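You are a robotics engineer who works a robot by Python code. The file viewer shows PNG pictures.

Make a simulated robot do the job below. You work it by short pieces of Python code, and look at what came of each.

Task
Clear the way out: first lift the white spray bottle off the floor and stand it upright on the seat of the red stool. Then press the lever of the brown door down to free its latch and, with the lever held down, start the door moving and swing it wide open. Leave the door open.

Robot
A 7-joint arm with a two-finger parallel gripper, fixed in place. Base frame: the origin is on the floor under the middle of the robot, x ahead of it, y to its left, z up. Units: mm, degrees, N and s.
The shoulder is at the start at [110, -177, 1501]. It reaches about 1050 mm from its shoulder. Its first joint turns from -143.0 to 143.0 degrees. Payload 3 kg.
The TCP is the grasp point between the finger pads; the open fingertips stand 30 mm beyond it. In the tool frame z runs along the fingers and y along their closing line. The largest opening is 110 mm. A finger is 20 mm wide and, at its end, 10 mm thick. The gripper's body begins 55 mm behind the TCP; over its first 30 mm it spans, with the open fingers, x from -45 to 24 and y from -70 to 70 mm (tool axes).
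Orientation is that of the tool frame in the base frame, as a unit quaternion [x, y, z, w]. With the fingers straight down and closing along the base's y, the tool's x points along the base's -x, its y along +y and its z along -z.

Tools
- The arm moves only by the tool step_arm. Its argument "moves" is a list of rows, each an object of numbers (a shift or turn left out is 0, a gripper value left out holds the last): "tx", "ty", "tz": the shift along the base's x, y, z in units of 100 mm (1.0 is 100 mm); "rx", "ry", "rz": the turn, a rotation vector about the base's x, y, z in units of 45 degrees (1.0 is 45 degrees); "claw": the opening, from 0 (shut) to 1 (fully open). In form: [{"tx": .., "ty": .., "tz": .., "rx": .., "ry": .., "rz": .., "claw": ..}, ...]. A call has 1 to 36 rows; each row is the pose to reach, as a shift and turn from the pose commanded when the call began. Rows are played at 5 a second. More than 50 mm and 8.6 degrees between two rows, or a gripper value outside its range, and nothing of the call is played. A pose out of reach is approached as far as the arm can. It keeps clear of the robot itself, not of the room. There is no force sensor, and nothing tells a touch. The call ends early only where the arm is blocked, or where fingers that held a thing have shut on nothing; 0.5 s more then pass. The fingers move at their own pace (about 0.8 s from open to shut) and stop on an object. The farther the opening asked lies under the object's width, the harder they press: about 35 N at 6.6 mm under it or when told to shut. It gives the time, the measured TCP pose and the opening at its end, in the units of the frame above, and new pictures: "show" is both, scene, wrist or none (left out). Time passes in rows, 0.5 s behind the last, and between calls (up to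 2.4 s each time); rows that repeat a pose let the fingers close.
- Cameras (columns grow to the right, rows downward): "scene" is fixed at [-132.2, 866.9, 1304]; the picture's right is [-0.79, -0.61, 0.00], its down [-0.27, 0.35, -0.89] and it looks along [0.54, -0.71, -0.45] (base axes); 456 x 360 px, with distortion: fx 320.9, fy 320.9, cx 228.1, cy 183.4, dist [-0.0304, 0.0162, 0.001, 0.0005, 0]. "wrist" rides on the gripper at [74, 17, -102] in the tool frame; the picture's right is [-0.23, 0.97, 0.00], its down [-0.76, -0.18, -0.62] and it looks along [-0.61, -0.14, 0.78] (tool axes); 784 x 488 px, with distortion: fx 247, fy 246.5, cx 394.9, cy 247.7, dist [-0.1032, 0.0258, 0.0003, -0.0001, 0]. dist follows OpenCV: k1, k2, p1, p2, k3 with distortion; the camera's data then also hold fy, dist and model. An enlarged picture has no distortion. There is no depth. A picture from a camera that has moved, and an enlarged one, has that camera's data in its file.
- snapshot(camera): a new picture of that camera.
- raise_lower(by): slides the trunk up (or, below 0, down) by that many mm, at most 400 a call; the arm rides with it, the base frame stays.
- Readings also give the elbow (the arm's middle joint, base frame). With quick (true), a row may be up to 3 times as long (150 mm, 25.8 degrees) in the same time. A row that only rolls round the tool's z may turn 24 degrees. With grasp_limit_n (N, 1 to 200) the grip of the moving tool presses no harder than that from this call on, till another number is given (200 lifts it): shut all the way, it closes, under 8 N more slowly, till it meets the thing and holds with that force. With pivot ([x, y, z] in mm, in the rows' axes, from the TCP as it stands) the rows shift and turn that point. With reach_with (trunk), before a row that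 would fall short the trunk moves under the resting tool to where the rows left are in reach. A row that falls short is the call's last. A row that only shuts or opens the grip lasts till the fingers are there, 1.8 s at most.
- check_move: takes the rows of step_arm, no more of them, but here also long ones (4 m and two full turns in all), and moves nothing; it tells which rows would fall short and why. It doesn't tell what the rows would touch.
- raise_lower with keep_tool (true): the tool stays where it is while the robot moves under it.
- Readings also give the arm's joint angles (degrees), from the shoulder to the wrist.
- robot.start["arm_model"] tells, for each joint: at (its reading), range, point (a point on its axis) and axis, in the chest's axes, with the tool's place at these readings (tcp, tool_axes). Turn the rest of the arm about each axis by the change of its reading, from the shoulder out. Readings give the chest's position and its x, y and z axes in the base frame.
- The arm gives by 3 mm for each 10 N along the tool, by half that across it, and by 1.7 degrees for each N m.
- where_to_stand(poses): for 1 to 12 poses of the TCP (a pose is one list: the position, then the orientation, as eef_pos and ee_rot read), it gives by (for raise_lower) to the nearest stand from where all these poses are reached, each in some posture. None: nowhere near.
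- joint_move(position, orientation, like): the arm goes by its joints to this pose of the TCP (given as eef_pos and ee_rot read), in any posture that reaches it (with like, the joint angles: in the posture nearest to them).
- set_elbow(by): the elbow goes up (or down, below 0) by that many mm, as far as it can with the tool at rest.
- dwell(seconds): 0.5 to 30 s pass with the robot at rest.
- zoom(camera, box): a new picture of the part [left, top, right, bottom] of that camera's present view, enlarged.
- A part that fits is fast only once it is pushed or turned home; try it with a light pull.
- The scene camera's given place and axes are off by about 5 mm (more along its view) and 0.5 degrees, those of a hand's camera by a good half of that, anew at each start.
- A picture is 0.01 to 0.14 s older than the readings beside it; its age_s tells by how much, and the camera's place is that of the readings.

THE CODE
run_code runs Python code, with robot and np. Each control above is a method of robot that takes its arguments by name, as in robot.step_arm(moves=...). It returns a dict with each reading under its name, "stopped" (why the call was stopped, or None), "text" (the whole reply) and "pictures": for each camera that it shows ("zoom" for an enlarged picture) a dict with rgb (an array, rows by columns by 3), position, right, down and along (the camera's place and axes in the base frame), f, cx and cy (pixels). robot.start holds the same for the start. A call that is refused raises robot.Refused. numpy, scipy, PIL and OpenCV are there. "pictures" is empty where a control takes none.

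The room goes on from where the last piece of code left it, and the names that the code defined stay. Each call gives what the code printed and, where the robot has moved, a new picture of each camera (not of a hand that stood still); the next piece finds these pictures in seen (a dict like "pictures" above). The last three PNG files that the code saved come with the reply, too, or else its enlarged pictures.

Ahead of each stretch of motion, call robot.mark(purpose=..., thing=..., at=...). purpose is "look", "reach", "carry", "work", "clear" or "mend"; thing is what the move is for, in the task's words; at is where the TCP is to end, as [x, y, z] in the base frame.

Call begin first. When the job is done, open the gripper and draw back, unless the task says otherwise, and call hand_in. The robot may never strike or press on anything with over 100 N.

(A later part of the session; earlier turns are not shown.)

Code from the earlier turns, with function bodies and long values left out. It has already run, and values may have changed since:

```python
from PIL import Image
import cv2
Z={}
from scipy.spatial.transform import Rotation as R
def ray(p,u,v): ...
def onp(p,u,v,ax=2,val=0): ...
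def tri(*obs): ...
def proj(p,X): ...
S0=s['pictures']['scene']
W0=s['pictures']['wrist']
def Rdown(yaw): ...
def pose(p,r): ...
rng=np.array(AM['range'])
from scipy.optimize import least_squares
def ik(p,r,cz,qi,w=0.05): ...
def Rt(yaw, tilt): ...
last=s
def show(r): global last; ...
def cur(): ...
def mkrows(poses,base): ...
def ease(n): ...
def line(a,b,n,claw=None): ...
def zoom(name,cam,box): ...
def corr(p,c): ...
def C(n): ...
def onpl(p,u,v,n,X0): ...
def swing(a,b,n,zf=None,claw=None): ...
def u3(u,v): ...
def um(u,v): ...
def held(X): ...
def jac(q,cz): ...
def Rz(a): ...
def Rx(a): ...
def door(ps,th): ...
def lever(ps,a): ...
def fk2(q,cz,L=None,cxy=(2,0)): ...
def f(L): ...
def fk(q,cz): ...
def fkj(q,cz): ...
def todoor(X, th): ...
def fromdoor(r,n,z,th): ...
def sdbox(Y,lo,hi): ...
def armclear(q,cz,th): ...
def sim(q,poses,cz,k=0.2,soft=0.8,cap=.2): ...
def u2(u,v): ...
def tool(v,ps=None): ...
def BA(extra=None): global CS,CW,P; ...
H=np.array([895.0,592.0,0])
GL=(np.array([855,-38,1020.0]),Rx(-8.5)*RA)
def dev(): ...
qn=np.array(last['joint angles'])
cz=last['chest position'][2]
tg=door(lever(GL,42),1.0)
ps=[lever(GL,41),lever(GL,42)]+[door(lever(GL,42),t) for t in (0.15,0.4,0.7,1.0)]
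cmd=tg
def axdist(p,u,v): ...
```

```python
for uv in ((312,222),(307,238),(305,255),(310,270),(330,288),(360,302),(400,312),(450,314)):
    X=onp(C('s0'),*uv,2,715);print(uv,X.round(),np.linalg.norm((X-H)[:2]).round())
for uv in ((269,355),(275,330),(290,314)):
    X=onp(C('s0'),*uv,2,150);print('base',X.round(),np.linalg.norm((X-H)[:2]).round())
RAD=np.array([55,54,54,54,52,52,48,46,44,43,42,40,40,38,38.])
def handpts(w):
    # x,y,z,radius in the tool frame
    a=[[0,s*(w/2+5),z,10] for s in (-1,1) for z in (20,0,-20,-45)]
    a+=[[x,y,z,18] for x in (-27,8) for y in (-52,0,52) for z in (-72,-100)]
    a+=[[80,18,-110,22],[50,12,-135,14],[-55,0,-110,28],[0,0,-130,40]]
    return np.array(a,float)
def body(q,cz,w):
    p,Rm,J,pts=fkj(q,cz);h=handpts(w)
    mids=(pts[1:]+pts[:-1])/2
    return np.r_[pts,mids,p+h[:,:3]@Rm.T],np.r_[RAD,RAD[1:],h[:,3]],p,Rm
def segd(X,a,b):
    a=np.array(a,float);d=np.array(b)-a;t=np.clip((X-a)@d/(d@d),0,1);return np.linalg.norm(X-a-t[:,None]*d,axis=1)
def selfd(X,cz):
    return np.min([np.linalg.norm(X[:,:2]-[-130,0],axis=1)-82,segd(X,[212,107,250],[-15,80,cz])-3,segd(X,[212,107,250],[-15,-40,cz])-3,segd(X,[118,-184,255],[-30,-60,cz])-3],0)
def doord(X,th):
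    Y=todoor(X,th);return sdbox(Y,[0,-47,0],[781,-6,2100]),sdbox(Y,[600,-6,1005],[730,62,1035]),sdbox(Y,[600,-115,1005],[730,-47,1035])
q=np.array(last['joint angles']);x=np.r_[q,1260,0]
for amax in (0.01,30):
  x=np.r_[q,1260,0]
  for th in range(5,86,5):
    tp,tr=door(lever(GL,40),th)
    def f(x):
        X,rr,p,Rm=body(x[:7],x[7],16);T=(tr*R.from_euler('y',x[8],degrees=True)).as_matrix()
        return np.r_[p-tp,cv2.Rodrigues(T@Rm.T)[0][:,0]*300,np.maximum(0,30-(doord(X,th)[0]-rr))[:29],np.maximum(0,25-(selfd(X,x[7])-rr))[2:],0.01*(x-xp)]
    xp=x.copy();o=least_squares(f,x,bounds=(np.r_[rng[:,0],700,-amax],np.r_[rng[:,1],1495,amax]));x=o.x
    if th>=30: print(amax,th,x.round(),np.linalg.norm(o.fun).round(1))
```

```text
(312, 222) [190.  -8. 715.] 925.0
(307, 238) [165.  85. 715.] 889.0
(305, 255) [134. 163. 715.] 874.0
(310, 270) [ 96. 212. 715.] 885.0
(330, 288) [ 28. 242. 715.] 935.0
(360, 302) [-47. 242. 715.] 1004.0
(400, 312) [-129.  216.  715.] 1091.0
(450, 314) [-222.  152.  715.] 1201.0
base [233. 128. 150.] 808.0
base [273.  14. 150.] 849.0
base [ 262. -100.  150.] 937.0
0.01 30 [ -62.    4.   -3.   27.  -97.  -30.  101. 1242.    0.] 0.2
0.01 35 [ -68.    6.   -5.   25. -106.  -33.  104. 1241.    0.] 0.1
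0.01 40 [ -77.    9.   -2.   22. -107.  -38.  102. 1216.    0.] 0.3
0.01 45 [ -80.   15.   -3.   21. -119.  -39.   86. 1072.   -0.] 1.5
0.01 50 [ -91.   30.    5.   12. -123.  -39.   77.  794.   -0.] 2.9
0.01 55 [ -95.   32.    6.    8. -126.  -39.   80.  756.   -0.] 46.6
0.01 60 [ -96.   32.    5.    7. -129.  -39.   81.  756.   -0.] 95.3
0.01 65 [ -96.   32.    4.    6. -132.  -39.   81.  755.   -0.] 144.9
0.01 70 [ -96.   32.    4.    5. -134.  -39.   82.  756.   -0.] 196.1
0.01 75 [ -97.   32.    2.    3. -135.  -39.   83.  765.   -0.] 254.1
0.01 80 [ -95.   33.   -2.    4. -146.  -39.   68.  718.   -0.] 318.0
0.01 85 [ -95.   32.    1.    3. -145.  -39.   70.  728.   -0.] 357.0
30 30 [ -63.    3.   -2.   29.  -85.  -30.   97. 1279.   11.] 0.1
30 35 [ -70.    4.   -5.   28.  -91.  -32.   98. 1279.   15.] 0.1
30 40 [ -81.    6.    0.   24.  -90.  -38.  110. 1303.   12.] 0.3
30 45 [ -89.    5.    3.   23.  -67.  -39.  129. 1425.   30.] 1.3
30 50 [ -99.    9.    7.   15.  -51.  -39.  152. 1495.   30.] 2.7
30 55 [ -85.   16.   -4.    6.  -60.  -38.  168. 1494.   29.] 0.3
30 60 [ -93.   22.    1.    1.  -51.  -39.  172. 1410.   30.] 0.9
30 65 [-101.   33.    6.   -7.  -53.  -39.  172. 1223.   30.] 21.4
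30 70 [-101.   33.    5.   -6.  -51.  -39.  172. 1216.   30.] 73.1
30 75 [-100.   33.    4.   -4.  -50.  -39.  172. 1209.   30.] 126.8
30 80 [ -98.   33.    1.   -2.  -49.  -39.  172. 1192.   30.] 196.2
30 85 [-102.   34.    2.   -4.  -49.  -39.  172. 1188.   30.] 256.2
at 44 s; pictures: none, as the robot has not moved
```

```python
from scipy.sparse import lil_matrix
import time
cz=1260.5;mid=rng.mean(1);half=(rng[:,1]-rng[:,0])/2
def botd(X): return np.minimum(segd(X,[530,-496,420],[530,-496,660])-65,sdbox(X,[370,-660,0],[690,-340,420]))
def plan(th1,qs,qmid,qpush,qend,rz=(700,900),N1=20,N2=10):
    ths=np.r_[np.full(N1,th1),np.linspace(th1,90,N2+1)[1:]];N=N1+N2
    Q0=np.r_[np.linspace(qs,qmid,N1//2+1)[1:],np.linspace(qmid,qpush,N1//2+1)[1:],np.linspace(qpush,qend,N2+1)[1:]]
    p0,R0,_,_=fkj(qs,cz)
    def f(x,rep=False):
        Q=x[:-2].reshape(N,7);r_,z_=x[-2:]*10;res=[];F=[np.r_[qs*1.0,p0*.25,R0.ravel()*25]]*2
        for i in range(N):
            q=Q[i];X,rr,p,Rm=body(q,cz,50 if i<5 else 0);d,l1,l2=doord(X,ths[i]);d=d-rr;l1=l1-rr;l2=l2-rr
            m=np.full(len(X),50.);m[29:37]=min(45,10+12*i) if i<N1-3 else (25 if i==N1-3 else 12 if i==N1-2 else -20);m[37:]=40
            ml=np.full(len(X),45.);ml[29:37]=min(45,-10+14*i);ml[37:]=min(45,20+10*i)
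            sd_=selfd(X,cz)-rr
            F.append(np.r_[q*1.0,p*.25,Rm.ravel()*25])
            c=(todoor(p+Rm[:,2]*20,ths[i])[0]-[r_,-59,z_])*[1,3,1]*(i>=N1-1)
            res.append(np.r_[np.maximum(0,m-d),np.maximum(0,ml-l1),np.maximum(0,45-l2),np.maximum(0,35-sd_),np.maximum(0,90-(botd(X)-rr)),np.maximum(0,X[:,0]+rr-830),
              c,200*np.maximum(0,abs(q-mid)/half-0.8),0.5*(F[-1]-F[-2]),F[-1]-2*F[-2]+F[-3],np.maximum(0,r_-725)])
            if rep: print(i,round(ths[i]),q.round(),p.round(),Rm[:,2].round(2),'door',d[:29].min().round(),d[29:37].min().round(),d[37:].min().round(),'lev',min(l1.min(),l2.min()).round(),'self',sd_.min().round())
        return np.concatenate(res)
    x0=np.r_[Q0.ravel(),np.array(rz)/10];M=len(f(x0))//N
    Sp=lil_matrix((M*N,len(x0)),dtype=int)
    for i in range(N): Sp[i*M:(i+1)*M,max(0,i-2)*7:(i+1)*7]=1
    Sp[:,-2:]=1
    o=least_squares(f,x0,jac_sparsity=Sp,max_nfev=45)
    return o,f,ths
PL={}
th1=30
qs=sim(np.array(last['joint angles']),[door(lever(GL,40*np.clip((th1-t)/8,0,1)),t) for t in np.arange(2,th1+1,2.)],cz)[-1][0];print(qs)
t=time.time()
o,f,ths=plan(th1,qs,np.array([0,-3,5,27,-30,-31,136.]),np.array([25,8,-5,22,40,-25,136.]),np.array([-65,18,0,12,0,-15,136.]))
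PL[30]=(o,f,ths,qs);print(time.time()-t,o.cost,o.x[-2:]);f(o.x,True);
```

```text
[-69.87   5.71   7.21  27.03 -82.01 -34.17 135.93]
21.757699489593506 1998.1847160394907 [59.48 83.7 ]
0 30 [-66.   0.   4.  30. -88. -32. 137.] [511.  -8. 976.] [ 0.88 -0.48  0.04] door 137.0 7.0 90.0 lev -11.0 self 74.0
1 30 [-61.  -5.   1.  32. -93. -32. 138.] [ 481. -111.  932.] [ 0.82 -0.56  0.06] door 114.0 17.0 68.0 lev 49.0 self 62.0
2 30 [-53.  -7.   1.  32. -92. -31. 139.] [ 471. -178.  894.] [ 0.76 -0.64  0.04] door 105.0 72.0 60.0 lev 108.0 self 58.0
3 30 [-45.  -8.   1.  32. -87. -31. 138.] [ 470. -226.  863.] [ 0.71 -0.7  -0.02] door 105.0 105.0 41.0 lev 149.0 self 60.0
4 30 [-37.  -8.   2.  32. -79. -30. 138.] [ 477. -259.  837.] [ 0.67 -0.74 -0.11] door 105.0 129.0 39.0 lev 177.0 self 63.0
5 30 [-29.  -7.   3.  32. -70. -29. 138.] [ 492. -281.  816.] [ 0.62 -0.75 -0.23] door 99.0 149.0 41.0 lev 180.0 self 65.0
6 30 [-22.  -5.   3.  32. -59. -29. 137.] [ 514. -293.  798.] [ 0.59 -0.73 -0.36] door 88.0 152.0 40.0 lev 173.0 self 65.0
7 30 [-16.  -4.   3.  32. -48. -29. 136.] [ 539. -295.  782.] [ 0.57 -0.66 -0.49] door 75.0 150.0 39.0 lev 161.0 self 60.0
8 30 [-11.  -2.   3.  31. -37. -29. 136.] [ 567. -285.  770.] [ 0.56 -0.56 -0.61] door 64.0 140.0 46.0 lev 148.0 self 61.0
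9 30 [ -6.  -0.   2.  31. -25. -30. 135.] [ 597. -267.  759.] [ 0.56 -0.42 -0.72] door 57.0 129.0 59.0 lev 138.0 self 70.0
10 30 [ -2.   2.   2.  30. -13. -30. 135.] [ 627. -243.  751.] [ 0.55 -0.26 -0.8 ] door 50.0 122.0 52.0 lev 129.0 self 88.0
11 30 [  1.   4.   1.  28.  -2. -31. 136.] [ 658. -215.  745.] [ 0.52 -0.08 -0.85] door 53.0 122.0 49.0 lev 117.0 self 109.0
12 30 [  5.   6.   0.  25.   9. -31. 136.] [ 686. -184.  742.] [ 0.46  0.11 -0.88] door 62.0 130.0 61.0 lev 106.0 self 116.0
13 30 [  7.   9.  -0.  22.  19. -31. 137.] [ 710. -152.  743.] [ 0.38  0.3  -0.87] door 78.0 142.0 72.0 lev 103.0 self 119.0
14 30 [ 10.  12.  -1.  18.  29. -31. 137.] [ 728. -121.  749.] [ 0.28  0.48 -0.84] door 92.0 150.0 88.0 lev 109.0 self 121.0
15 30 [ 11.  16.  -2.  13.  38. -31. 138.] [736. -90. 762.] [ 0.15  0.63 -0.76] door 96.0 138.0 95.0 lev 120.0 self 122.0
16 30 [ 13.  19.  -2.   8.  46. -31. 138.] [733. -60. 781.] [ 0.02  0.75 -0.66] door 97.0 118.0 93.0 lev 124.0 self 122.0
17 30 [ 13.  22.  -3.   2.  53. -31. 138.] [718. -31. 804.] [-0.1   0.84 -0.54] door 97.0 88.0 82.0 lev 106.0 self 122.0
18 30 [ 14.  25.  -4.  -2.  58. -31. 138.] [692.  -3. 827.] [-0.2   0.89 -0.41] door 92.0 50.0 60.0 lev 82.0 self 122.0
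19 30 [ 15.  26.  -6.  -6.  62. -31. 139.] [654.  27. 843.] [-0.29  0.91 -0.31] door 82.0 1.0 28.0 lev 66.0 self 122.0
20 36 [ 16.  27. -10.  -9.  64. -31. 138.] [601.  59. 842.] [-0.39  0.89 -0.23] door 106.0 1.0 49.0 lev 72.0 self 122.0
21 42 [ 17.  27. -13. -10.  65. -31. 137.] [551.  94. 841.] [-0.49  0.85 -0.18] door 121.0 1.0 64.0 lev 81.0 self 122.0
22 48 [ 17.  27. -16. -10.  66. -31. 137.] [504. 134. 840.] [-0.58  0.8  -0.13] door 129.0 2.0 75.0 lev 87.0 self 122.0
23 54 [ 16.  25. -19.  -9.  66. -31. 137.] [462. 179. 839.] [-0.65  0.76 -0.08] door 130.0 2.0 80.0 lev 94.0 self 122.0
24 60 [ 14.  23. -21.  -7.  66. -30. 137.] [424. 229. 838.] [-0.69  0.72 -0.06] door 126.0 2.0 79.0 lev 99.0 self 122.0
25 66 [ 11.  21. -23.  -5.  65. -29. 137.] [390. 282. 838.] [-0.7   0.71 -0.06] door 121.0 2.0 76.0 lev 102.0 self 122.0
26 72 [  8.  20. -24.  -4.  64. -27. 137.] [361. 337. 838.] [-0.68  0.73 -0.08] door 116.0 3.0 74.0 lev 101.0 self 122.0
27 78 [  3.  18. -25.  -2.  63. -24. 138.] [338. 395. 839.] [-0.62  0.77 -0.11] door 114.0 3.0 69.0 lev 98.0 self 122.0
28 84 [ -2.  17. -26.  -1.  63. -19. 138.] [321. 454. 839.] [-0.52  0.84 -0.16] door 114.0 2.0 70.0 lev 93.0 self 122.0
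29 90 [ -9.  17. -27.   0.  62. -13. 138.] [307. 514. 841.] [-0.35  0.91 -0.21] door 118.0 2.0 74.0 lev 86.0 self 122.0
at 44 s; pictures: none, as the robot has not moved
```

```python
def plan(th1,qs,qmid,qpush,qend,rz=(700,900),N1=22,N2=10,rmin=680):
    ths=np.r_[np.full(N1,th1),np.linspace(th1,90,N2+1)[1:]];N=N1+N2
    Q0=np.r_[np.linspace(qs,qmid,N1//2+1)[1:],np.linspace(qmid,qpush,N1//2+1)[1:],np.linspace(qpush,qend,N2+1)[1:]]
    p0,R0,_,_=fkj(qs,cz);d0=todoor(p0,th1)[0]
    def f(x,rep=False):
        Q=x[:-2].reshape(N,7);r_,z_=x[-2:]*10;res=[];F=[np.r_[qs*1.0,p0*.3,R0.ravel()*25]]*2
        for i in range(N):
            q=Q[i];X,rr,p,Rm=body(q,cz,50 if i<5 else 0);d,l1,l2=doord(X,ths[i]);d=d-rr;l1=l1-rr;l2=l2-rr
            m=np.full(len(X),55.);m[29:37]=min(45,25+12*i) if i<N1-3 else (25 if i==N1-3 else 12 if i==N1-2 else -20);m[37:]=50 if i<N1-2 else 35
            ml=np.full(len(X),45.);ml[29:37]=min(45,-10+20*i);ml[37:]=min(45,20+10*i)
            sd_=selfd(X,cz)-rr
            F.append(np.r_[q*1.0,p*.3,Rm.ravel()*25])
            c=(todoor(p+Rm[:,2]*20,ths[i])[0]-[r_,-59,z_])*[1,3,1]*(i>=N1-1)
            if i<2: c=3*(todoor(p,th1)[0]-d0-([8,32,0],[35,65,-3])[i])
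            res.append(np.r_[np.maximum(0,m-d),np.maximum(0,ml-l1),np.maximum(0,55-l2),np.maximum(0,45-sd_),np.maximum(0,110-(botd(X)-rr)),np.maximum(0,X[:,0]+rr-830),
              c,200*np.maximum(0,abs(q-mid)/half-(0.8 if i>2 else .9)),0.5*(F[-1]-F[-2]),F[-1]-2*F[-2]+F[-3],np.maximum(0,r_-725),np.maximum(0,rmin-r_),3*np.maximum(0,5-q[3])])
            if rep: print(i,round(ths[i]),q.round(),p.round(),Rm[:,2].round(2),'door',d[:29].min().round(),d[29:37].min().round(),d[37:].min().round(),'lev',min(l1.min(),l2.min()).round(),'self',sd_.min().round(),'bot',(botd(X)-rr).min().round())
        return np.concatenate(res)
    x0=np.r_[Q0.ravel(),np.array(rz)/10];M=len(f(x0))//N
    Sp=lil_matrix((M*N,len(x0)),dtype=int)
    for i in range(N): Sp[i*M:(i+1)*M,max(0,i-2)*7:(i+1)*7]=1
    Sp[:,-2:]=1
    o=least_squares(f,x0,jac_sparsity=Sp,max_nfev=50)
    return o,f,ths
for th1 in (30,):
    qs=sim(np.array(last['joint angles']),[door(lever(GL,40*np.clip((th1-t)/8,0,1)),t) for t in np.arange(2,th1+1,2.)],cz)[-1][0]
    for j7 in (136,60):
        o,f,ths=plan(th1,qs,np.array([0,-3,5,27,-30,-31,(136+j7)/2]),np.array([25,8,-5,22,40,-25,j7]),np.array([-50,18,-10,12,20,-15,j7]))
        PL[th1,j7]=(o,f,ths,qs);print(th1,j7,o.cost,o.x[-2:]);f(o.x,True)
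```

```text
4 30 [ -81.   -9.    6.   32. -100.  -31.  138.] [419. -27. 949.] [ 0.93 -0.15  0.32] door 195.0 68.0 136.0 lev 41.0 self 65.0 bot 390.0
5 30 [-75. -10.   5.  32. -96. -31. 138.] [434. -71. 918.] [ 0.94 -0.21  0.26] door 171.0 47.0 119.0 lev 93.0 self 69.0 bot 391.0
6 30 [-67. -11.   6.  32. -90. -30. 138.] [ 452. -117.  886.] [ 0.94 -0.3   0.17] door 148.0 40.0 105.0 lev 119.0 self 76.0 bot 344.0
7 30 [-57. -11.   7.  32. -82. -29. 138.] [ 468. -162.  856.] [ 0.92 -0.4   0.07] door 130.0 70.0 76.0 lev 142.0 self 85.0 bot 301.0
8 30 [-46. -11.   9.  32. -72. -28. 138.] [ 483. -205.  826.] [ 0.87 -0.48 -0.05] door 117.0 102.0 67.0 lev 171.0 self 96.0 bot 248.0
9 30 [-35. -10.  10.  32. -61. -27. 138.] [ 496. -244.  798.] [ 0.82 -0.55 -0.17] door 112.0 127.0 51.0 lev 196.0 self 89.0 bot 199.0
10 30 [-26.  -9.  12.  31. -49. -27. 138.] [ 509. -275.  773.] [ 0.76 -0.58 -0.3 ] door 112.0 145.0 49.0 lev 218.0 self 78.0 bot 157.0
11 30 [-18.  -7.  12.  31. -37. -27. 138.] [ 528. -294.  749.] [ 0.68 -0.58 -0.44] door 107.0 156.0 50.0 lev 215.0 self 72.0 bot 129.0
12 30 [-13.  -4.  12.  30. -25. -27. 137.] [ 552. -301.  727.] [ 0.6  -0.54 -0.58] door 93.0 160.0 49.0 lev 201.0 self 70.0 bot 119.0
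13 30 [ -9.  -2.  11.  29. -13. -28. 137.] [ 578. -293.  708.] [ 0.53 -0.45 -0.72] door 80.0 153.0 60.0 lev 184.0 self 77.0 bot 130.0
14 30 [ -6.   1.  10.  27.  -2. -30. 137.] [ 604. -275.  690.] [ 0.44 -0.32 -0.84] door 70.0 144.0 83.0 lev 167.0 self 92.0 bot 152.0
15 30 [ -4.   4.   9.  25.   8. -31. 137.] [ 629. -251.  676.] [ 0.35 -0.15 -0.93] door 73.0 138.0 72.0 lev 153.0 self 109.0 bot 155.0
16 30 [ -2.   7.   8.  21.  17. -31. 137.] [ 650. -223.  665.] [ 0.24  0.03 -0.97] door 85.0 135.0 74.0 lev 144.0 self 117.0 bot 165.0
17 30 [  0.  10.   7.  17.  26. -31. 138.] [ 666. -193.  658.] [ 0.13  0.23 -0.96] door 103.0 132.0 79.0 lev 147.0 self 119.0 bot 180.0
18 30 [  2.  13.   6.  13.  33. -31. 138.] [ 671. -161.  658.] [ 0.02  0.42 -0.91] door 109.0 117.0 75.0 lev 156.0 self 122.0 bot 198.0
19 30 [  3.  16.   5.   8.  41. -31. 138.] [ 664. -126.  663.] [-0.08  0.59 -0.81] door 112.0 91.0 66.0 lev 164.0 self 122.0 bot 216.0
20 30 [  5.  18.   4.   4.  49. -31. 139.] [644. -90. 669.] [-0.14  0.73 -0.66] door 106.0 54.0 47.0 lev 169.0 self 122.0 bot 214.0
21 30 [  6.  17.   4.   2.  58. -32. 140.] [608. -51. 671.] [-0.18  0.86 -0.48] door 69.0 3.0 13.0 lev 187.0 self 122.0 bot 187.0
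22 36 [  6.  13.   3.   5.  70. -34. 140.] [549. -10. 661.] [-0.17  0.95 -0.27] door 84.0 2.0 29.0 lev 228.0 self 122.0 bot 156.0
23 42 [  5.   7.   3.  10.  81. -33. 139.] [488.  30. 656.] [-0.1   0.99 -0.14] door 89.0 1.0 34.0 lev 267.0 self 117.0 bot 175.0
24 48 [  1.   3.   2.  13.  88. -32. 139.] [431.  74. 657.] [-0.07  1.   -0.07] door 97.0 1.0 41.0 lev 273.0 self 101.0 bot 229.0
25 54 [ -6.   1.   1.  15.  91. -30. 138.] [381. 125. 657.] [-0.08  1.   -0.03] door 108.0 1.0 51.0 lev 276.0 self 75.0 bot 285.0
26 60 [-14.  -0.  -1.  15.  91. -27. 137.] [338. 181. 657.] [-0.1   0.99 -0.02] door 117.0 1.0 62.0 lev 277.0 self 59.0 bot 327.0
27 66 [-22.  -0.  -4.  15.  90. -24. 136.] [301. 242. 657.] [-0.13  0.99 -0.02] door 124.0 2.0 71.0 lev 278.0 self 48.0 bot 367.0
28 72 [-30.   1.  -6.  13.  89. -21. 136.] [270. 306. 658.] [-0.16  0.99 -0.05] door 129.0 2.0 77.0 lev 275.0 self 48.0 bot 418.0
29 78 [-38.   4.  -8.  12.  88. -17. 136.] [246. 373. 659.] [-0.17  0.98 -0.11] door 130.0 1.0 79.0 lev 269.0 self 59.0 bot 475.0
30 84 [-45.   7. -10.   9.  88. -13. 136.] [229. 443. 661.] [-0.16  0.96 -0.21] door 127.0 1.0 73.0 lev 258.0 self 53.0 bot 514.0
31 90 [-51.  12. -11.   5.  88.  -7. 137.] [217. 514. 665.] [-0.11  0.92 -0.37] door 119.0 1.0 60.0 lev 239.0 self 74.0 bot 545.0
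30 60 2281.1314835670883 [72.52 65.62]
0 30 [-74.   4.   7.  28. -87. -33. 135.] [ 514.   75. 1020.] [ 0.9  -0.44  0.07] door 176.0 46.0 126.0 lev 3.0 self 73.0 bot 474.0
1 30 [-78.   1.   6.  29. -93. -33. 134.] [ 472.   68. 1016.] [ 0.92 -0.36  0.17] door 206.0 75.0 149.0 lev 12.0 self 66.0 bot 457.0
2 30 [-80.  -3.   4.  31. -98. -32. 134.] [439.  25. 983.] [ 0.93 -0.3   0.23] door 209.0 80.0 149.0 lev 29.0 self 44.0 bot 431.0
3 30 [ -80.   -7.    2.   32. -101.  -32.  134.] [424. -33. 940.] [ 0.94 -0.27  0.22] door 194.0 63.0 139.0 lev 41.0 self 45.0 bot 418.0
4 30 [-76.  -9.   1.  32. -99. -31. 132.] [429. -80. 903.] [ 0.93 -0.31  0.18] door 177.0 54.0 131.0 lev 88.0 self 49.0 bot 383.0
5 30 [-68. -10.   1.  32. -94. -30. 129.] [ 441. -119.  871.] [ 0.93 -0.36  0.1 ] door 158.0 51.0 109.0 lev 129.0 self 53.0 bot 350.0
6 30 [-59. -10.   2.  32. -87. -29. 125.] [ 457. -154.  841.] [ 0.9  -0.43  0.  ] door 139.0 69.0 81.0 lev 145.0 self 61.0 bot 305.0
7 30 [-49. -10.   3.  32. -78. -27. 120.] [ 473. -185.  815.] [ 0.87 -0.48 -0.1 ] door 121.0 89.0 61.0 lev 165.0 self 69.0 bot 261.0
8 30 [-39.  -9.   4.  32. -68. -26. 115.] [ 489. -213.  791.] [ 0.83 -0.52 -0.21] door 107.0 104.0 55.0 lev 182.0 self 75.0 bot 222.0
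9 30 [-29.  -8.   5.  32. -57. -25. 109.] [ 504. -239.  769.] [ 0.78 -0.53 -0.33] door 100.0 117.0 57.0 lev 199.0 self 80.0 bot 189.0
10 30 [-20.  -7.   6.  32. -45. -24. 103.] [ 519. -259.  751.] [ 0.73 -0.52 -0.44] door 98.0 128.0 51.0 lev 208.0 self 67.0 bot 162.0
11 30 [-11.  -6.   6.  32. -33. -24.  97.] [ 535. -274.  735.] [ 0.68 -0.48 -0.55] door 101.0 138.0 50.0 lev 208.0 self 58.0 bot 144.0
12 30 [ -4.  -4.   6.  31. -20. -25.  92.] [ 551. -283.  721.] [ 0.64 -0.4  -0.66] door 106.0 147.0 50.0 lev 207.0 self 55.0 bot 135.0
13 30 [  3.  -3.   5.  31.  -8. -26.  87.] [ 567. -285.  709.] [ 0.59 -0.29 -0.75] door 111.0 153.0 49.0 lev 210.0 self 57.0 bot 137.0
14 30 [  8.  -1.   4.  30.   3. -27.  83.] [ 584. -276.  699.] [ 0.55 -0.14 -0.83] door 115.0 152.0 50.0 lev 213.0 self 67.0 bot 131.0
15 30 [ 12.   1.   4.  28.  14. -29.  79.] [ 600. -259.  689.] [ 0.5   0.03 -0.87] door 118.0 145.0 53.0 lev 215.0 self 86.0 bot 125.0
16 30 [ 16.   3.   3.  26.  25. -30.  76.] [ 613. -238.  681.] [ 0.44  0.22 -0.87] door 123.0 135.0 59.0 lev 206.0 self 105.0 bot 120.0
17 30 [ 18.   5.   2.  23.  35. -30.  73.] [ 623. -213.  675.] [ 0.37  0.41 -0.83] door 126.0 116.0 68.0 lev 201.0 self 114.0 bot 121.0
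18 30 [ 20.   7.   2.  20.  46. -31.  70.] [ 628. -187.  671.] [ 0.31  0.59 -0.75] door 126.0 97.0 74.0 lev 200.0 self 117.0 bot 129.0
19 30 [ 20.   8.   2.  16.  55. -31.  67.] [ 624. -158.  668.] [ 0.25  0.73 -0.63] door 119.0 76.0 75.0 lev 202.0 self 119.0 bot 130.0
20 30 [ 19.   8.   3.  14.  64. -31.  64.] [ 609. -126.  667.] [ 0.21  0.84 -0.5 ] door 100.0 45.0 51.0 lev 208.0 self 119.0 bot 113.0
21 30 [ 17.   7.   4.  14.  72. -31.  62.] [576. -91. 665.] [ 0.17  0.91 -0.39] door 69.0 -2.0 30.0 lev 216.0 self 118.0 bot 113.0
22 36 [ 13.   4.   5.  17.  78. -32.  61.] [514. -49. 662.] [ 0.11  0.94 -0.33] door 75.0 -2.0 31.0 lev 220.0 self 109.0 bot 144.0
23 42 [  8.   1.   5.  19.  81. -31.  61.] [453.  -5. 662.] [ 0.04  0.95 -0.32] door 84.0 -1.0 36.0 lev 219.0 self 84.0 bot 190.0
24 48 [  2.  -1.   4.  21.  80. -31.  61.] [397.  44. 662.] [-0.07  0.95 -0.3 ] door 97.0 -1.0 47.0 lev 218.0 self 65.0 bot 239.0
25 54 [ -6.  -2.   3.  21.  78. -31.  61.] [347.  99. 662.] [-0.19  0.94 -0.28] door 111.0 0.0 60.0 lev 218.0 self 57.0 bot 290.0
26 60 [-15.  -2.  -0.  21.  75. -30.  61.] [303. 160. 661.] [-0.29  0.92 -0.25] door 122.0 1.0 72.0 lev 220.0 self 51.0 bot 339.0
27 66 [-24.  -1.  -3.  19.  72. -28.  61.] [264. 225. 661.] [-0.37  0.9  -0.23] door 127.0 2.0 80.0 lev 223.0 self 45.0 bot 395.0
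28 72 [-33.   1.  -6.  17.  69. -25.  61.] [232. 294. 661.] [-0.4   0.89 -0.23] door 126.0 1.0 73.0 lev 222.0 self 46.0 bot 442.0
29 78 [-41.   3.  -8.  15.  66. -21.  62.] [206. 366. 662.] [-0.4   0.88 -0.27] door 122.0 1.0 65.0 lev 217.0 self 60.0 bot 488.0
30 84 [-47.   7.  -9.  11.  64. -16.  62.] [188. 440. 663.] [-0.35  0.87 -0.33] door 116.0 0.0 57.0 lev 209.0 self 51.0 bot 517.0
31 90 [-53.  12. -11.   6.  62.  -9.  63.] [175. 515. 666.] [-0.26  0.86 -0.45] door 109.0 0.0 49.0 lev 196.0 self 70.0 bot 550.0
at 44 s; pictures: none, as the robot has not moved
```

```python
def plan(th1,qs,qmid,qpush,qend,rz=(700,880),N1=20,N2=10,rmin=670,zmin=830,j4min=2):
    ths=np.r_[np.full(N1,th1),np.linspace(th1,90,N2+1)[1:]];N=N1+N2
    Q0=np.r_[np.linspace(qs,qmid,N1//2+1)[1:],np.linspace(qmid,qpush,N1//2+1)[1:],np.linspace(qpush,qend,N2+1)[1:]]
    p0,R0,_,_=fkj(qs,cz);d0=todoor(p0,th1)[0]
    def f(x,rep=False):
        Q=x[:-2].reshape(N,7);r_,z_=x[-2:]*10;res=[];F=[np.r_[qs*1.0,p0*.3,R0.ravel()*25]]*2
        for i in range(N):
            q=Q[i];X,rr,p,Rm=body(q,cz,50 if i<5 else 0);d,l1,l2=doord(X,ths[i]);d=d-rr;l1=l1-rr;l2=l2-rr
            m=np.full(len(X),55.);m[29:37]=min(45,25+12*i) if i<N1-3 else (25 if i==N1-3 else 12 if i==N1-2 else -20);m[37:]=50 if i<N1-2 else 35
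            ml=np.full(len(X),45.);ml[29:37]=min(35,-10+20*i);ml[37:]=min(45,20+10*i)
            sd_=selfd(X,cz)-rr
            F.append(np.r_[q*1.0,p*.3,Rm.ravel()*25])
            c=(todoor(p+Rm[:,2]*20,ths[i])[0]-[r_,-59,z_])*[1,3,1]*(i>=N1-1)
            if i<2: c=3*(todoor(p,th1)[0]-d0-([8,32,0],[35,65,-3])[i])
            res.append(np.r_[np.maximum(0,m-d),np.maximum(0,ml-l1),np.maximum(0,55-l2),np.maximum(0,45-sd_),np.maximum(0,150-(botd(X)-rr)),np.maximum(0,X[:,0]+rr-830),
              c,200*np.maximum(0,abs(q-mid)/half-(0.8 if i>2 else .9)),0.5*(F[-1]-F[-2]),F[-1]-2*F[-2]+F[-3],np.maximum(0,r_-725),np.maximum(0,rmin-r_),3*np.maximum(0,j4min-q[3]),np.maximum(0,zmin-p[2])])
            if rep and (i%2==1): print(i,round(ths[i]),q.round(),p.round(),Rm[:,2].round(2),'door',d[:29].min().round(),d[29:37].min().round(),d[37:].min().round(),'lev',min(l1.min(),l2.min()).round(),'self',sd_.min().round(),'bot',(botd(X)-rr).min().round())
        return np.concatenate(res)
    x0=np.r_[Q0.ravel(),np.array(rz)/10];M=len(f(x0))//N
    Sp=lil_matrix((M*N,len(x0)),dtype=int)
    for i in range(N): Sp[i*M:(i+1)*M,max(0,i-2)*7:(i+1)*7]=1
    Sp[:,-2:]=1
    o=least_squares(f,x0,jac_sparsity=Sp,max_nfev=45)
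    return o,f,ths
for th1 in (20,25,30):
    qs=sim(np.array(last['joint angles']),[door(lever(GL,40*np.clip((th1-t)/8,0,1)),t) for t in np.linspace(2,th1,14)],cz)[-1][0]
    j7=136
    o,f,ths=plan(th1,qs,np.array([0,-1,5,30,-30,-28,(136+j7)/2]),np.array([25,12,-5,18,50,-28,j7]),np.array([-40,18,-15,12,30,-15,j7]))
    PL[th1,'hi']=(o,f,ths,qs);print(th1,j7,o.cost,o.x[-2:]);f(o.x,True)
```

```text
20 136 2435.7721316339357 [72.55 90.01]
1 20 [-53.  -1.   6.  32. -75. -24. 132.] [ 569.    3. 1017.] [ 0.96 -0.23  0.15] door 207.0 76.0 153.0 lev 13.0 self 82.0 bot 425.0
3 20 [-51.  -5.   8.  32. -77. -23. 136.] [545. -42. 953.] [ 0.97 -0.17  0.17] door 213.0 82.0 156.0 lev 33.0 self 93.0 bot 402.0
5 20 [-39.  -7.   9.  32. -70. -20. 138.] [ 554. -109.  892.] [ 0.98 -0.2   0.06] door 184.0 56.0 136.0 lev 104.0 self 88.0 bot 324.0
7 20 [-24.  -7.  10.  32. -54. -17. 138.] [ 571. -174.  851.] [ 0.97 -0.24 -0.09] door 157.0 43.0 104.0 lev 122.0 self 75.0 bot 257.0
9 20 [-10.  -5.  10.  32. -29. -15. 135.] [ 605. -213.  837.] [ 0.95 -0.21 -0.22] door 126.0 61.0 77.0 lev 130.0 self 62.0 bot 224.0
11 20 [  2.  -3.  10.  32.  -0. -16. 130.] [ 639. -237.  842.] [ 0.94 -0.11 -0.33] door 108.0 70.0 55.0 lev 102.0 self 64.0 bot 206.0
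13 20 [ 12.   1.  10.  30.  30. -19. 125.] [ 675. -247.  855.] [ 0.91  0.1  -0.41] door 104.0 76.0 51.0 lev 108.0 self 88.0 bot 194.0
15 20 [ 17.   6.   9.  26.  57. -23. 120.] [ 715. -235.  872.] [ 0.79  0.41 -0.46] door 109.0 74.0 57.0 lev 121.0 self 117.0 bot 206.0
17 20 [ 17.  11.   9.  19.  80. -27. 114.] [ 734. -203.  891.] [ 0.58  0.74 -0.35] door 109.0 62.0 49.0 lev 123.0 self 121.0 bot 216.0
19 20 [ 13.  11.   9.  16. 100. -31. 111.] [ 690. -141.  902.] [ 0.35  0.93 -0.11] door 76.0 -4.0 29.0 lev 94.0 self 121.0 bot 183.0
21 34 [ 11.   4.  12.  22. 116. -31. 115.] [535. -63. 899.] [0.12 0.99 0.04] door 81.0 -2.0 33.0 lev 90.0 self 110.0 bot 187.0
23 48 [  1.  -1.   9.  25. 120. -31. 118.] [399.  44. 896.] [-0.14  0.97  0.18] door 105.0 -0.0 50.0 lev 88.0 self 73.0 bot 252.0
25 62 [-23.  -2.   1.  24. 110. -30. 119.] [290. 182. 894.] [-0.39  0.87  0.31] door 123.0 2.0 69.0 lev 93.0 self 61.0 bot 365.0
27 76 [-43.   2.  -6.  20. 100. -26. 118.] [215. 343. 893.] [-0.48  0.81  0.33] door 115.0 -0.0 53.0 lev 92.0 self 58.0 bot 478.0
29 90 [-54.  10.  -9.  13.  93. -18. 117.] [178. 515. 896.] [-0.45  0.87  0.19] door 111.0 0.0 50.0 lev 70.0 self 64.0 bot 539.0
25 136 26814.946758314414 [66.98 82.84]
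1 25 [-68.   4.   4.  31. -83. -35. 134.] [ 519.   32. 1016.] [ 0.87 -0.47 -0.15] door 207.0 75.0 154.0 lev 9.0 self 74.0 bot 480.0
3 25 [-44.  -4.   2.  33. -77. -30. 138.] [ 531. -161.  909.] [ 0.78 -0.61 -0.13] door 114.0 42.0 62.0 lev 65.0 self 67.0 bot 313.0
5 25 [-12.  -6.   4.  32. -55. -18. 139.] [ 559. -270.  840.] [ 0.85 -0.5  -0.18] door 115.0 128.0 47.0 lev 153.0 self 56.0 bot 200.0
7 25 [ -0.  -3.   2.  32. -34. -19. 137.] [ 599. -310.  829.] [ 0.81 -0.48 -0.34] door 113.0 148.0 56.0 lev 147.0 self 44.0 bot 175.0
9 25 [  5.   0.  -2.  31. -20. -23. 137.] [ 643. -304.  830.] [ 0.77 -0.36 -0.53] door 99.0 138.0 67.0 lev 124.0 self 65.0 bot 190.0
11 25 [ 10.   4.  -4.  30.  -7. -27. 137.] [ 690. -273.  832.] [ 0.74 -0.15 -0.65] door 81.0 125.0 57.0 lev 102.0 self 106.0 bot 208.0
13 25 [ 13.   7.  -5.  27.   5. -28. 137.] [ 738. -227.  832.] [ 0.7   0.09 -0.7 ] door 69.0 123.0 50.0 lev 84.0 self 117.0 bot 238.0
15 25 [ 13.  11.  -4.  22.  18. -29. 137.] [ 772. -165.  830.] [ 0.6   0.32 -0.73] door 62.0 129.0 50.0 lev 77.0 self 120.0 bot 280.0
17 25 [ 10.  15.  -1.  17.  40. -31. 137.] [767. -99. 828.] [ 0.31  0.61 -0.73] door 80.0 113.0 50.0 lev 64.0 self 122.0 bot 291.0
19 25 [ 11.  20.   2.   4.  68. -37. 135.] [675. -58. 834.] [-0.18  0.94 -0.3 ] door 66.0 4.0 7.0 lev 78.0 self 122.0 bot 249.0
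21 38 [ 17.   6.  -2.  18.  85. -37. 142.] [537.  12. 828.] [-0.08  1.   -0.02] door 82.0 2.0 19.0 lev 113.0 self 117.0 bot 194.0
23 51 [ -5. -12. -25.  34.  46. -30. 140.] [386.  90. 841.] [ 0.47  0.88 -0.1 ] door 56.0 2.0 -3.0 lev 106.0 self -8.0 bot 413.0
25 64 [-29.  -3.  -5.  32.  50. -30. 144.] [327. 231. 832.] [-0.13  0.9  -0.41] door 110.0 -1.0 49.0 lev 57.0 self 29.0 bot 446.0
27 77 [-40.   4. -11.  25.  43. -30. 139.] [264. 367. 834.] [-0.4   0.83 -0.38] door 116.0 2.0 72.0 lev 53.0 self 54.0 bot 508.0
29 90 [-39.  11. -18.  15.  32. -21. 138.] [233. 516. 836.] [-0.4   0.84 -0.37] door 106.0 1.0 56.0 lev 54.0 self 76.0 bot 529.0
30 136 25144.742035529052 [66.94 82.48]
1 30 [-77.   2.   5.  31. -87. -34. 136.] [ 473.   64. 1016.] [ 0.94 -0.35  0.01] door 205.0 78.0 156.0 lev 14.0 self 62.0 bot 465.0
3 30 [-42.  -9.   6.  34. -83. -30. 143.] [ 477. -227.  915.] [ 0.77 -0.63  0.07] door 110.0 110.0 44.0 lev 119.0 self 85.0 bot 264.0
5 30 [-15.  -3.   4.  31. -62. -28. 139.] [ 549. -339.  857.] [ 0.54 -0.8  -0.25] door 77.0 186.0 75.0 lev 151.0 self 65.0 bot 161.0
7 30 [ -5.   2.   2.  30. -41. -30. 137.] [ 618. -337.  838.] [ 0.52 -0.66 -0.55] door 60.0 193.0 104.0 lev 119.0 self 92.0 bot 165.0
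9 30 [  1.   4.  -1.  30. -24. -29. 137.] [ 670. -291.  833.] [ 0.63 -0.38 -0.68] door 63.0 178.0 98.0 lev 111.0 self 108.0 bot 220.0
11 30 [  7.   5.  -5.  29. -10. -28. 137.] [ 710. -231.  831.] [ 0.72 -0.09 -0.69] door 62.0 164.0 86.0 lev 95.0 self 112.0 bot 240.0
13 30 [ 11.   6.  -8.  27.   3. -26. 136.] [ 739. -166.  830.] [ 0.74  0.18 -0.65] door 56.0 157.0 75.0 lev 81.0 self 116.0 bot 270.0
15 30 [  9.   8.  -5.  24.  23. -27. 136.] [ 747. -101.  830.] [ 0.65  0.43 -0.63] door 57.0 141.0 66.0 lev 64.0 self 118.0 bot 304.0
17 30 [  0.  11.   7.  20.  59. -30. 139.] [716. -54. 829.] [ 0.33  0.69 -0.64] door 92.0 105.0 51.0 lev 66.0 self 120.0 bot 273.0
19 30 [ -8.  12.  15.  12.  96. -36. 139.] [620. -34. 831.] [-0.13  0.95 -0.28] door 70.0 3.0 7.0 lev 87.0 self 120.0 bot 219.0
21 42 [  2.   4.   7.  23.  92. -34. 138.] [498.  39. 829.] [-0.13  0.96 -0.25] door 91.0 0.0 24.0 lev 99.0 self 109.0 bot 242.0
23 54 [-13. -12. -28.  34.  41. -30. 131.] [370. 121. 836.] [ 0.41  0.9  -0.12] door 62.0 2.0 -4.0 lev 109.0 self -5.0 bot 434.0
25 66 [-31.  -2.  -7.  31.  47. -31. 141.] [318. 252. 829.] [-0.19  0.88 -0.43] door 112.0 -0.0 55.0 lev 54.0 self 29.0 bot 460.0
27 78 [-40.   5. -10.  24.  45. -30. 139.] [263. 380. 831.] [-0.47  0.79 -0.39] door 111.0 1.0 63.0 lev 55.0 self 72.0 bot 505.0
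29 90 [-40.  13. -15.  13.  39. -22. 137.] [235. 517. 833.] [-0.48  0.78 -0.4 ] door 97.0 1.0 42.0 lev 59.0 self 103.0 bot 534.0
at 44 s; pictures: none, as the robot has not moved
```

```python
from scipy.interpolate import CubicSpline
def resolve(f,x0,N=30,n=80):
    M=len(f(x0))//N;Sp=lil_matrix((M*N,len(x0)),dtype=int)
    for i in range(N): Sp[i*M:(i+1)*M,max(0,i-2)*7:(i+1)*7]=1
    Sp[:,-2:]=1
    from scipy.optimize._numdiff import approx_derivative,group_columns
    g=group_columns(Sp);x=x0.copy();r=f(x);lam=1.
    for it in range(n):
        J=approx_derivative(f,x,method='2-point',f0=r,sparsity=(Sp,g));A=(J.T@J).toarray();b=J.T@r
        for k in range(12):
            dx=-np.linalg.solve(A+lam*np.eye(len(x)),b);r2=f(x+dx)
            if r2@r2<r@r: break
            lam*=4
        else: break
        gain=r@r-r2@r2;x=x+dx;r=r2;lam/=3
        if gain<0.05: break
    return x,r@r/2
SOL={}
for th1 in (20,25):
    _,f,ths,qs=PL[th1,'hi'];x,c=resolve(f,PL[20,'hi'][0].x,n=60);SOL[th1]=x;print(th1,c,x[-2:]);f(x,True)
    Q=np.r_[[qs],x[:-2].reshape(30,7)];T=np.r_[th1,ths];u=np.r_[np.linspace(0,20,41)[1:],np.linspace(20,30,36)[1:]]
    ps=[fk(qq,cz)[:2] for qq in CubicSpline(np.arange(31),Q)(u)];tt=np.interp(u,np.arange(31),T)
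    for k in (0,.2):
        o=sim(qs,ps,cz,k=k);cl=[]
        for (qq,e,sv),t in zip(o,tt):
            X,rr,_,_=body(qq,cz,0);d,l1,l2=doord(X,t);cl.append([(d-rr)[:29].min(),(l2-rr).min(),(selfd(X,cz)-rr).min(),(botd(X)-rr).min(),-e,sv])
        print(k,np.min(cl,0),o[39][0].round(),o[-1][0].round())
    allp=[door(lever(GL,40),t) for t in (6,th1-8)]+[door(GL,th1)]+[fk(qq,cz)[:2] for qq in Q[1:]]
    print(robot.check_move(moves=mkrows(allp,cmd))['text'])
```

```text
20 2281.0076798236255 [72.54 85.62]
1 20 [-40.  -3.   1.  34. -61. -14. 127.] [ 570.    3. 1017.] [0.98 0.06 0.19] door 196.0 75.0 136.0 lev 12.0 self 61.0 bot 436.0
3 20 [-21.  -6.  -0.  32. -45.  -1. 122.] [553. -18. 978.] [0.9  0.3  0.32] door 182.0 83.0 120.0 lev 37.0 self 45.0 bot 401.0
5 20 [-10.  -7.   3.  31. -26.   3. 116.] [548. -67. 947.] [0.89 0.32 0.34] door 172.0 81.0 108.0 lev 44.0 self 53.0 bot 340.0
7 20 [ -3.  -8.   8.  31.  -5.   3. 109.] [ 551. -126.  924.] [0.93 0.24 0.28] door 172.0 56.0 112.0 lev 78.0 self 48.0 bot 286.0
9 20 [  4.  -7.  11.  31.  16.  -0. 102.] [ 569. -178.  905.] [0.97 0.16 0.16] door 168.0 44.0 115.0 lev 123.0 self 44.0 bot 244.0
11 20 [ 9. -5. 13. 31. 36. -6. 95.] [ 611. -208.  889.] [ 0.99  0.16 -0.01] door 141.0 47.0 94.0 lev 125.0 self 52.0 bot 216.0
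13 20 [ 12.  -0.  14.  29.  56. -12.  87.] [ 664. -219.  877.] [ 0.94  0.27 -0.19] door 112.0 45.0 70.0 lev 109.0 self 81.0 bot 203.0
15 20 [ 12.   5.  13.  24.  75. -18.  79.] [ 711. -215.  869.] [ 0.82  0.49 -0.31] door 103.0 56.0 50.0 lev 109.0 self 113.0 bot 208.0
17 20 [  9.   9.  14.  18.  90. -24.  71.] [ 733. -192.  864.] [ 0.61  0.73 -0.31] door 97.0 54.0 49.0 lev 109.0 self 119.0 bot 198.0
19 20 [  4.  10.  15.  15. 104. -29.  66.] [ 690. -140.  861.] [ 0.37  0.91 -0.18] door 73.0 -5.0 28.0 lev 108.0 self 119.0 bot 174.0
21 34 [  2.   4.  17.  20. 119. -31.  66.] [537. -62. 857.] [ 0.06  1.   -0.08] door 83.0 -2.0 34.0 lev 106.0 self 110.0 bot 178.0
23 48 [ -8.  -0.  15.  23. 124. -31.  65.] [400.  44. 855.] [-0.22  0.97  0.07] door 112.0 -0.0 56.0 lev 100.0 self 86.0 bot 232.0
25 62 [-29.  -1.   6.  22. 116. -29.  63.] [291. 182. 851.] [-0.42  0.87  0.24] door 126.0 1.0 71.0 lev 114.0 self 79.0 bot 348.0
27 76 [-49.   3.  -1.  18. 107. -25.  59.] [215. 343. 850.] [-0.47  0.83  0.29] door 119.0 1.0 60.0 lev 117.0 self 70.0 bot 459.0
29 90 [-59.  10.  -5.  11. 102. -17.  57.] [177. 515. 853.] [-0.42  0.9   0.15] door 115.0 0.0 51.0 lev 90.0 self 64.0 bot 540.0
0 [  59.49   71.33   35.13  151.78 -135.15    0.93] [-103.  -24.   32.   12.   96.   21.  172.] [-141.   -4.   35.   13.   79.    9.  172.]
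0.2 [ 71.81  71.33  35.22 166.91  -0.45   0.55] [  4.  10.  15.  15. 105. -29.  66.] [-47.  10. -12.  10.  91. -18.  55.]
every row is in reach
25 2275.0612252210576 [72.53 83.55]
1 25 [-67.  -1.   9.  31. -81. -30. 134.] [ 519.   34. 1017.] [ 0.94 -0.28  0.17] door 206.0 75.0 150.0 lev 12.0 self 87.0 bot 426.0
3 25 [-67.  -7.  12.  32. -84. -30. 136.] [485. -19. 971.] [ 0.94 -0.18  0.3 ] door 208.0 79.0 147.0 lev 34.0 self 106.0 bot 377.0
5 25 [-57. -11.  15.  32. -80. -28. 138.] [490. -96. 915.] [ 0.95 -0.16  0.26] door 178.0 53.0 125.0 lev 89.0 self 108.0 bot 349.0
7 25 [-39. -11.  17.  32. -67. -24. 137.] [ 519. -162.  867.] [ 0.97 -0.22  0.09] door 147.0 44.0 98.0 lev 130.0 self 95.0 bot 276.0
9 25 [-19.  -8.  18.  32. -45. -18. 132.] [ 566. -200.  837.] [ 0.97 -0.2  -0.11] door 110.0 59.0 52.0 lev 144.0 self 72.0 bot 225.0
11 25 [ -3.  -6.  18.  32. -15. -13. 123.] [ 597. -226.  830.] [ 0.97 -0.09 -0.24] door 104.0 79.0 53.0 lev 157.0 self 62.0 bot 196.0
13 25 [  7.  -4.  17.  31.  19. -12. 112.] [ 615. -238.  831.] [ 0.95  0.04 -0.31] door 113.0 92.0 49.0 lev 141.0 self 60.0 bot 189.0
15 25 [ 13.  -0.  14.  30.  51. -17. 101.] [ 644. -223.  833.] [ 0.87  0.27 -0.4 ] door 110.0 82.0 50.0 lev 123.0 self 80.0 bot 181.0
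17 25 [ 15.   4.  11.  25.  77. -23.  91.] [ 666. -181.  837.] [ 0.67  0.62 -0.4 ] door 97.0 59.0 50.0 lev 111.0 self 111.0 bot 193.0
19 25 [ 13.   6.  10.  20.  96. -29.  84.] [ 629. -119.  840.] [ 0.36  0.91 -0.22] door 72.0 -3.0 28.0 lev 108.0 self 117.0 bot 175.0
21 38 [  8.   2.  12.  23. 110. -31.  81.] [494. -35. 837.] [ 0.08  1.   -0.06] door 85.0 -2.0 35.0 lev 106.0 self 97.0 bot 192.0
23 51 [ -4.  -2.   8.  24. 113. -31.  79.] [372.  71. 833.] [-0.17  0.98  0.11] door 111.0 -1.0 53.0 lev 113.0 self 68.0 bot 263.0
25 64 [-25.  -2.   0.  22. 106. -29.  76.] [276. 203. 830.] [-0.35  0.9   0.26] door 125.0 2.0 70.0 lev 133.0 self 54.0 bot 375.0
27 77 [-42.   2.  -6.  17.  99. -25.  72.] [210. 354. 830.] [-0.42  0.86  0.28] door 121.0 1.0 61.0 lev 132.0 self 53.0 bot 479.0
29 90 [-52.  10. -10.  10.  95. -17.  70.] [177. 514. 833.] [-0.39  0.92  0.11] door 118.0 0.0 56.0 lev 101.0 self 62.0 bot 537.0
0 [ 71.84  70.91  22.47 171.83  -0.     0.7 ] [  7.   6.  15.  19. 105. -28.  82.] [-37.  10. -17.   8.  84. -17.  66.]
0.2 [ 71.84  70.91  28.55 171.77  -0.     0.74] [  8.   6.  14.  20. 103. -28.  83.] [-40.  10. -16.   9.  86. -17.  67.]
every row is in reach
at 44 s; pictures: scene, wrist
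```

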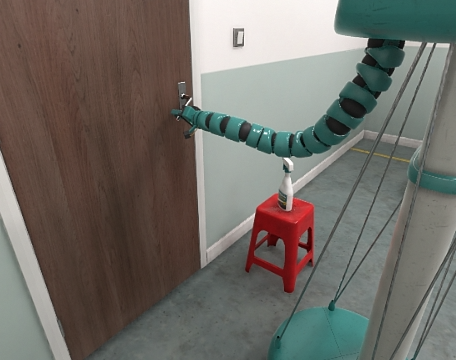

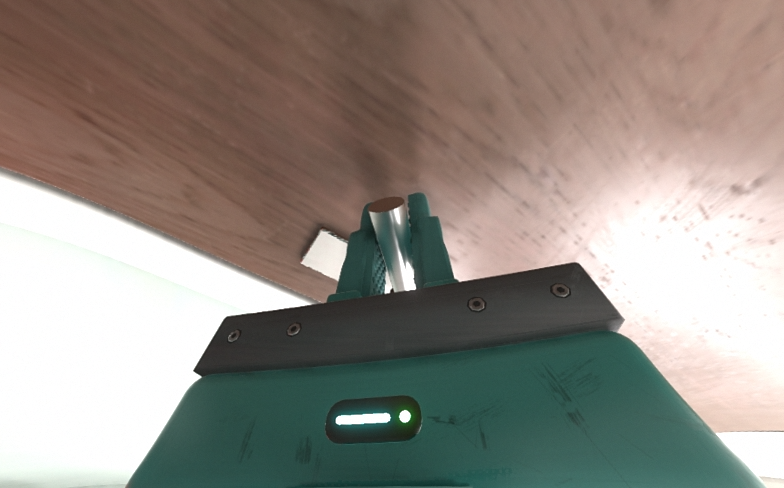

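```python
th1=25
tg=door(GL,th1)
robot.mark(purpose='work',thing='brown door',at=tg[0].tolist())
tt=np.r_[1+(th1-1)*ease(20),[th1]*3];aa=np.r_[41,np.full(15,40.),40*(1-ease(7))]
ps=[door(lever(GL,a),t) for a,t in zip(aa,tt)]
print(sim(np.array(last['joint angles']),ps,cz)[-1])
show(robot.step_arm(moves=mkrows(ps,cmd)));cmd=tg;dev()
zoom('wl8','wrist',[280,120,520,320]);
```

```text
(array([-60.25,   4.8 ,   6.94,  28.42, -74.36, -30.58, 134.23]), np.float64(1.1457157353758233e-13), np.float64(2.744364050944311))
{'stopped': None, 'time_s': 49.3, 'eef_pos': [592.0, 38.9, 1020.4], 'ee_rot': [0.567, 0.421, 0.335, 0.624], 'gripper_width': 15.5, 'joint angles': [-60.7, 4.8, 7.7, 28.4, -73.6, -30.9, 134.7], 'elbow': [271.4, 0.2, 892.5], 'trunk travel left (down, up)': [-653.0, 237.0], 'chest position': [2.5, -1.2, 1260.1]}
dev [-0.5   0.97  0.4 ] [ 0.05 -0.21 -0.18]
at 49 s; pictures: scene, wrist, wl8.png
```

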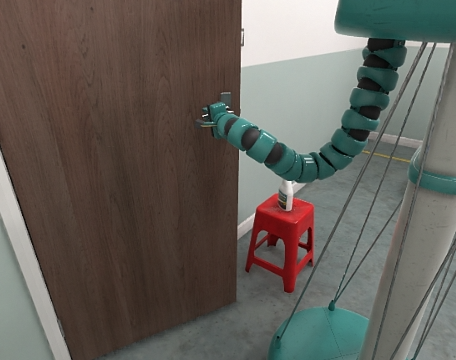

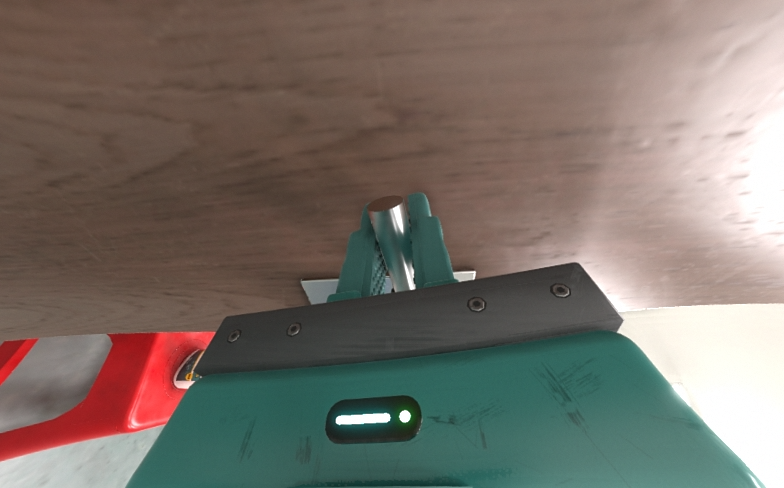

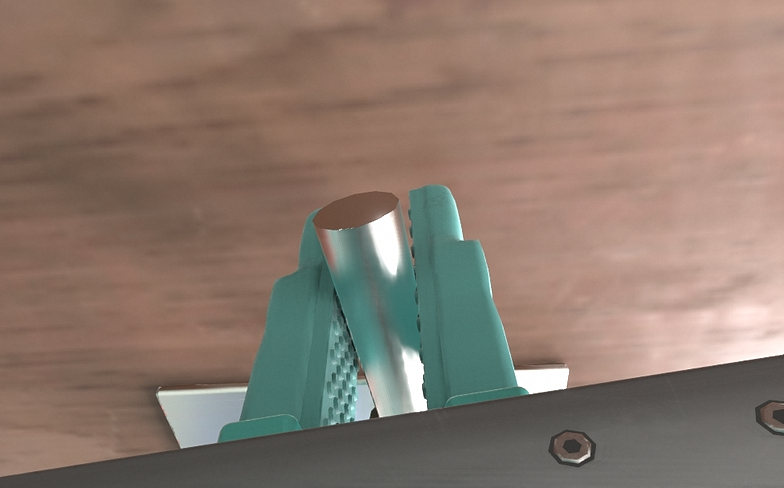

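```python
Z['snow']=seen['scene']
def overlay(th,name='ov.png',sc=3):
    im=cv2.resize(Z['snow']['rgb'],None,fx=sc,fy=sc,interpolation=cv2.INTER_LANCZOS4)
    for n,col in ((-6,(0,255,0)),(-47,(255,255,0))):
        for X in [fromdoor(780,n,z,th) for z in range(8,1500,100)]+[fromdoor(r,n,8,th) for r in range(0,780,100)]:
            u=(proj(C('snow'),X)[0]+.5)*sc-.5
            if abs(u).max()<5000: cv2.circle(im,(int(round(u[0])),int(round(u[1]))),2,col,-1)
    Image.fromarray(im).save(name)
overlay(25)
_,f,ths,qs=PL[25,'hi'];Q=np.r_[[qs],SOL[25][:-2].reshape(30,7)];SPL=CubicSpline(np.arange(31),Q)
uu=11*ease(18)
ps=[cmd+(0.45,)]*3+[fk(SPL(u),cz)[:2]+(0.5 if u<4 else 0.0,) for u in uu]
o=sim(np.array(last['joint angles']),ps,cz)
for (qq,e,sv),p_ in zip(o,ps):
    X,rr,_,_=body(qq,cz,55);d,l1,l2=doord(X,25);print(todoor(p_[0],25)[0].round(),p_[2],qq.round(),np.round([(d-rr).min(),(l1-rr).min(),(selfd(X,cz)-rr).min(),(botd(X)-rr).min(),e]))
rows=mkrows(ps,cmd);print(robot.check_move(moves=rows)['text'])
```

```text
[ 630.   40. 1020.] 0.45 [-61.   5.   8.  28. -73. -31. 134.] [ 16.   7.  85. 454.   0.]
[ 630.   40. 1020.] 0.45 [-61.   5.   8.  28. -73. -31. 134.] [ 16.   7.  85. 454.   0.]
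[ 630.   40. 1020.] 0.45 [-61.   5.   8.  28. -73. -31. 134.] [ 16.   7.  85. 454.   0.]
[ 630.   42. 1020.] 0.5 [-61.   5.   8.  28. -74. -31. 134.] [ 18.   7.  84. 454.   0.]
[ 630.   50. 1020.] 0.5 [-62.   4.   8.  29. -74. -31. 134.] [ 25.   7.  83. 452.   0.]
[ 635.   65. 1020.] 0.5 [-64.   3.   8.  29. -75. -31. 134.] [ 39.   6.  82. 446.   0.]
[ 648.   86. 1020.] 0.5 [-66.   1.   9.  30. -77. -31. 134.] [ 58.   4.  83. 434.   0.]
[ 667.  106. 1016.] 0.5 [-68.  -1.  11.  31. -79. -31. 134.] [ 76.  14.  90. 418.   0.]
[ 690.  116. 1001.] 0.5 [-69.  -4.  12.  32. -81. -31. 135.] [ 84.  28.  98. 396.   0.]
[717. 116. 979.] 0.5 [-69.  -6.  13.  32. -82. -31. 136.] [ 81.  37. 105. 376.   0.]
[747. 105. 954.] 0.0 [-66.  -8.  14.  32. -82. -30. 137.] [ 70.  32. 109. 366.   0.]
[778.  88. 928.] 0.0 [-61. -10.  15.  32. -80. -29. 138.] [ 54.  47. 109. 363.   0.]
[808.  67. 904.] 0.0 [-54. -11.  16.  32. -77. -28. 138.] [ 50.  80. 107. 332.   0.]
[830.  44. 882.] 0.0 [-46. -11.  17.  32. -72. -26. 138.] [ 36. 113. 102. 299.   0.]
[844.  18. 864.] 0.0 [-37. -11.  17.  32. -66. -23. 136.] [ 28. 131.  93. 272.   0.]
[851.  -6. 850.] 0.0 [-29. -10.  17.  32. -59. -21. 134.] [ 34. 137.  82. 250.   0.]
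[855. -26. 841.] 0.0 [-23.  -9.  17.  32. -51. -18. 132.] [ 39. 142.  75. 234.   0.]
[857. -41. 836.] 0.0 [-17.  -8.  18.  32. -43. -17. 130.] [ 44. 145.  70. 222.   0.]
[860. -52. 833.] 0.0 [-14.  -8.  19.  32. -36. -16. 130.] [ 50. 148.  67. 214.   0.]
[861. -57. 832.] 0.0 [-12.  -7.  19.  32. -32. -15. 129.] [ 51. 150.  66. 209.   0.]
[862. -59. 831.] 0.0 [-11.  -7.  19.  32. -31. -15. 129.] [ 52. 150.  66. 208.   0.]
every row is in reach
at 49 s; pictures: scene, wrist, ov.png
```

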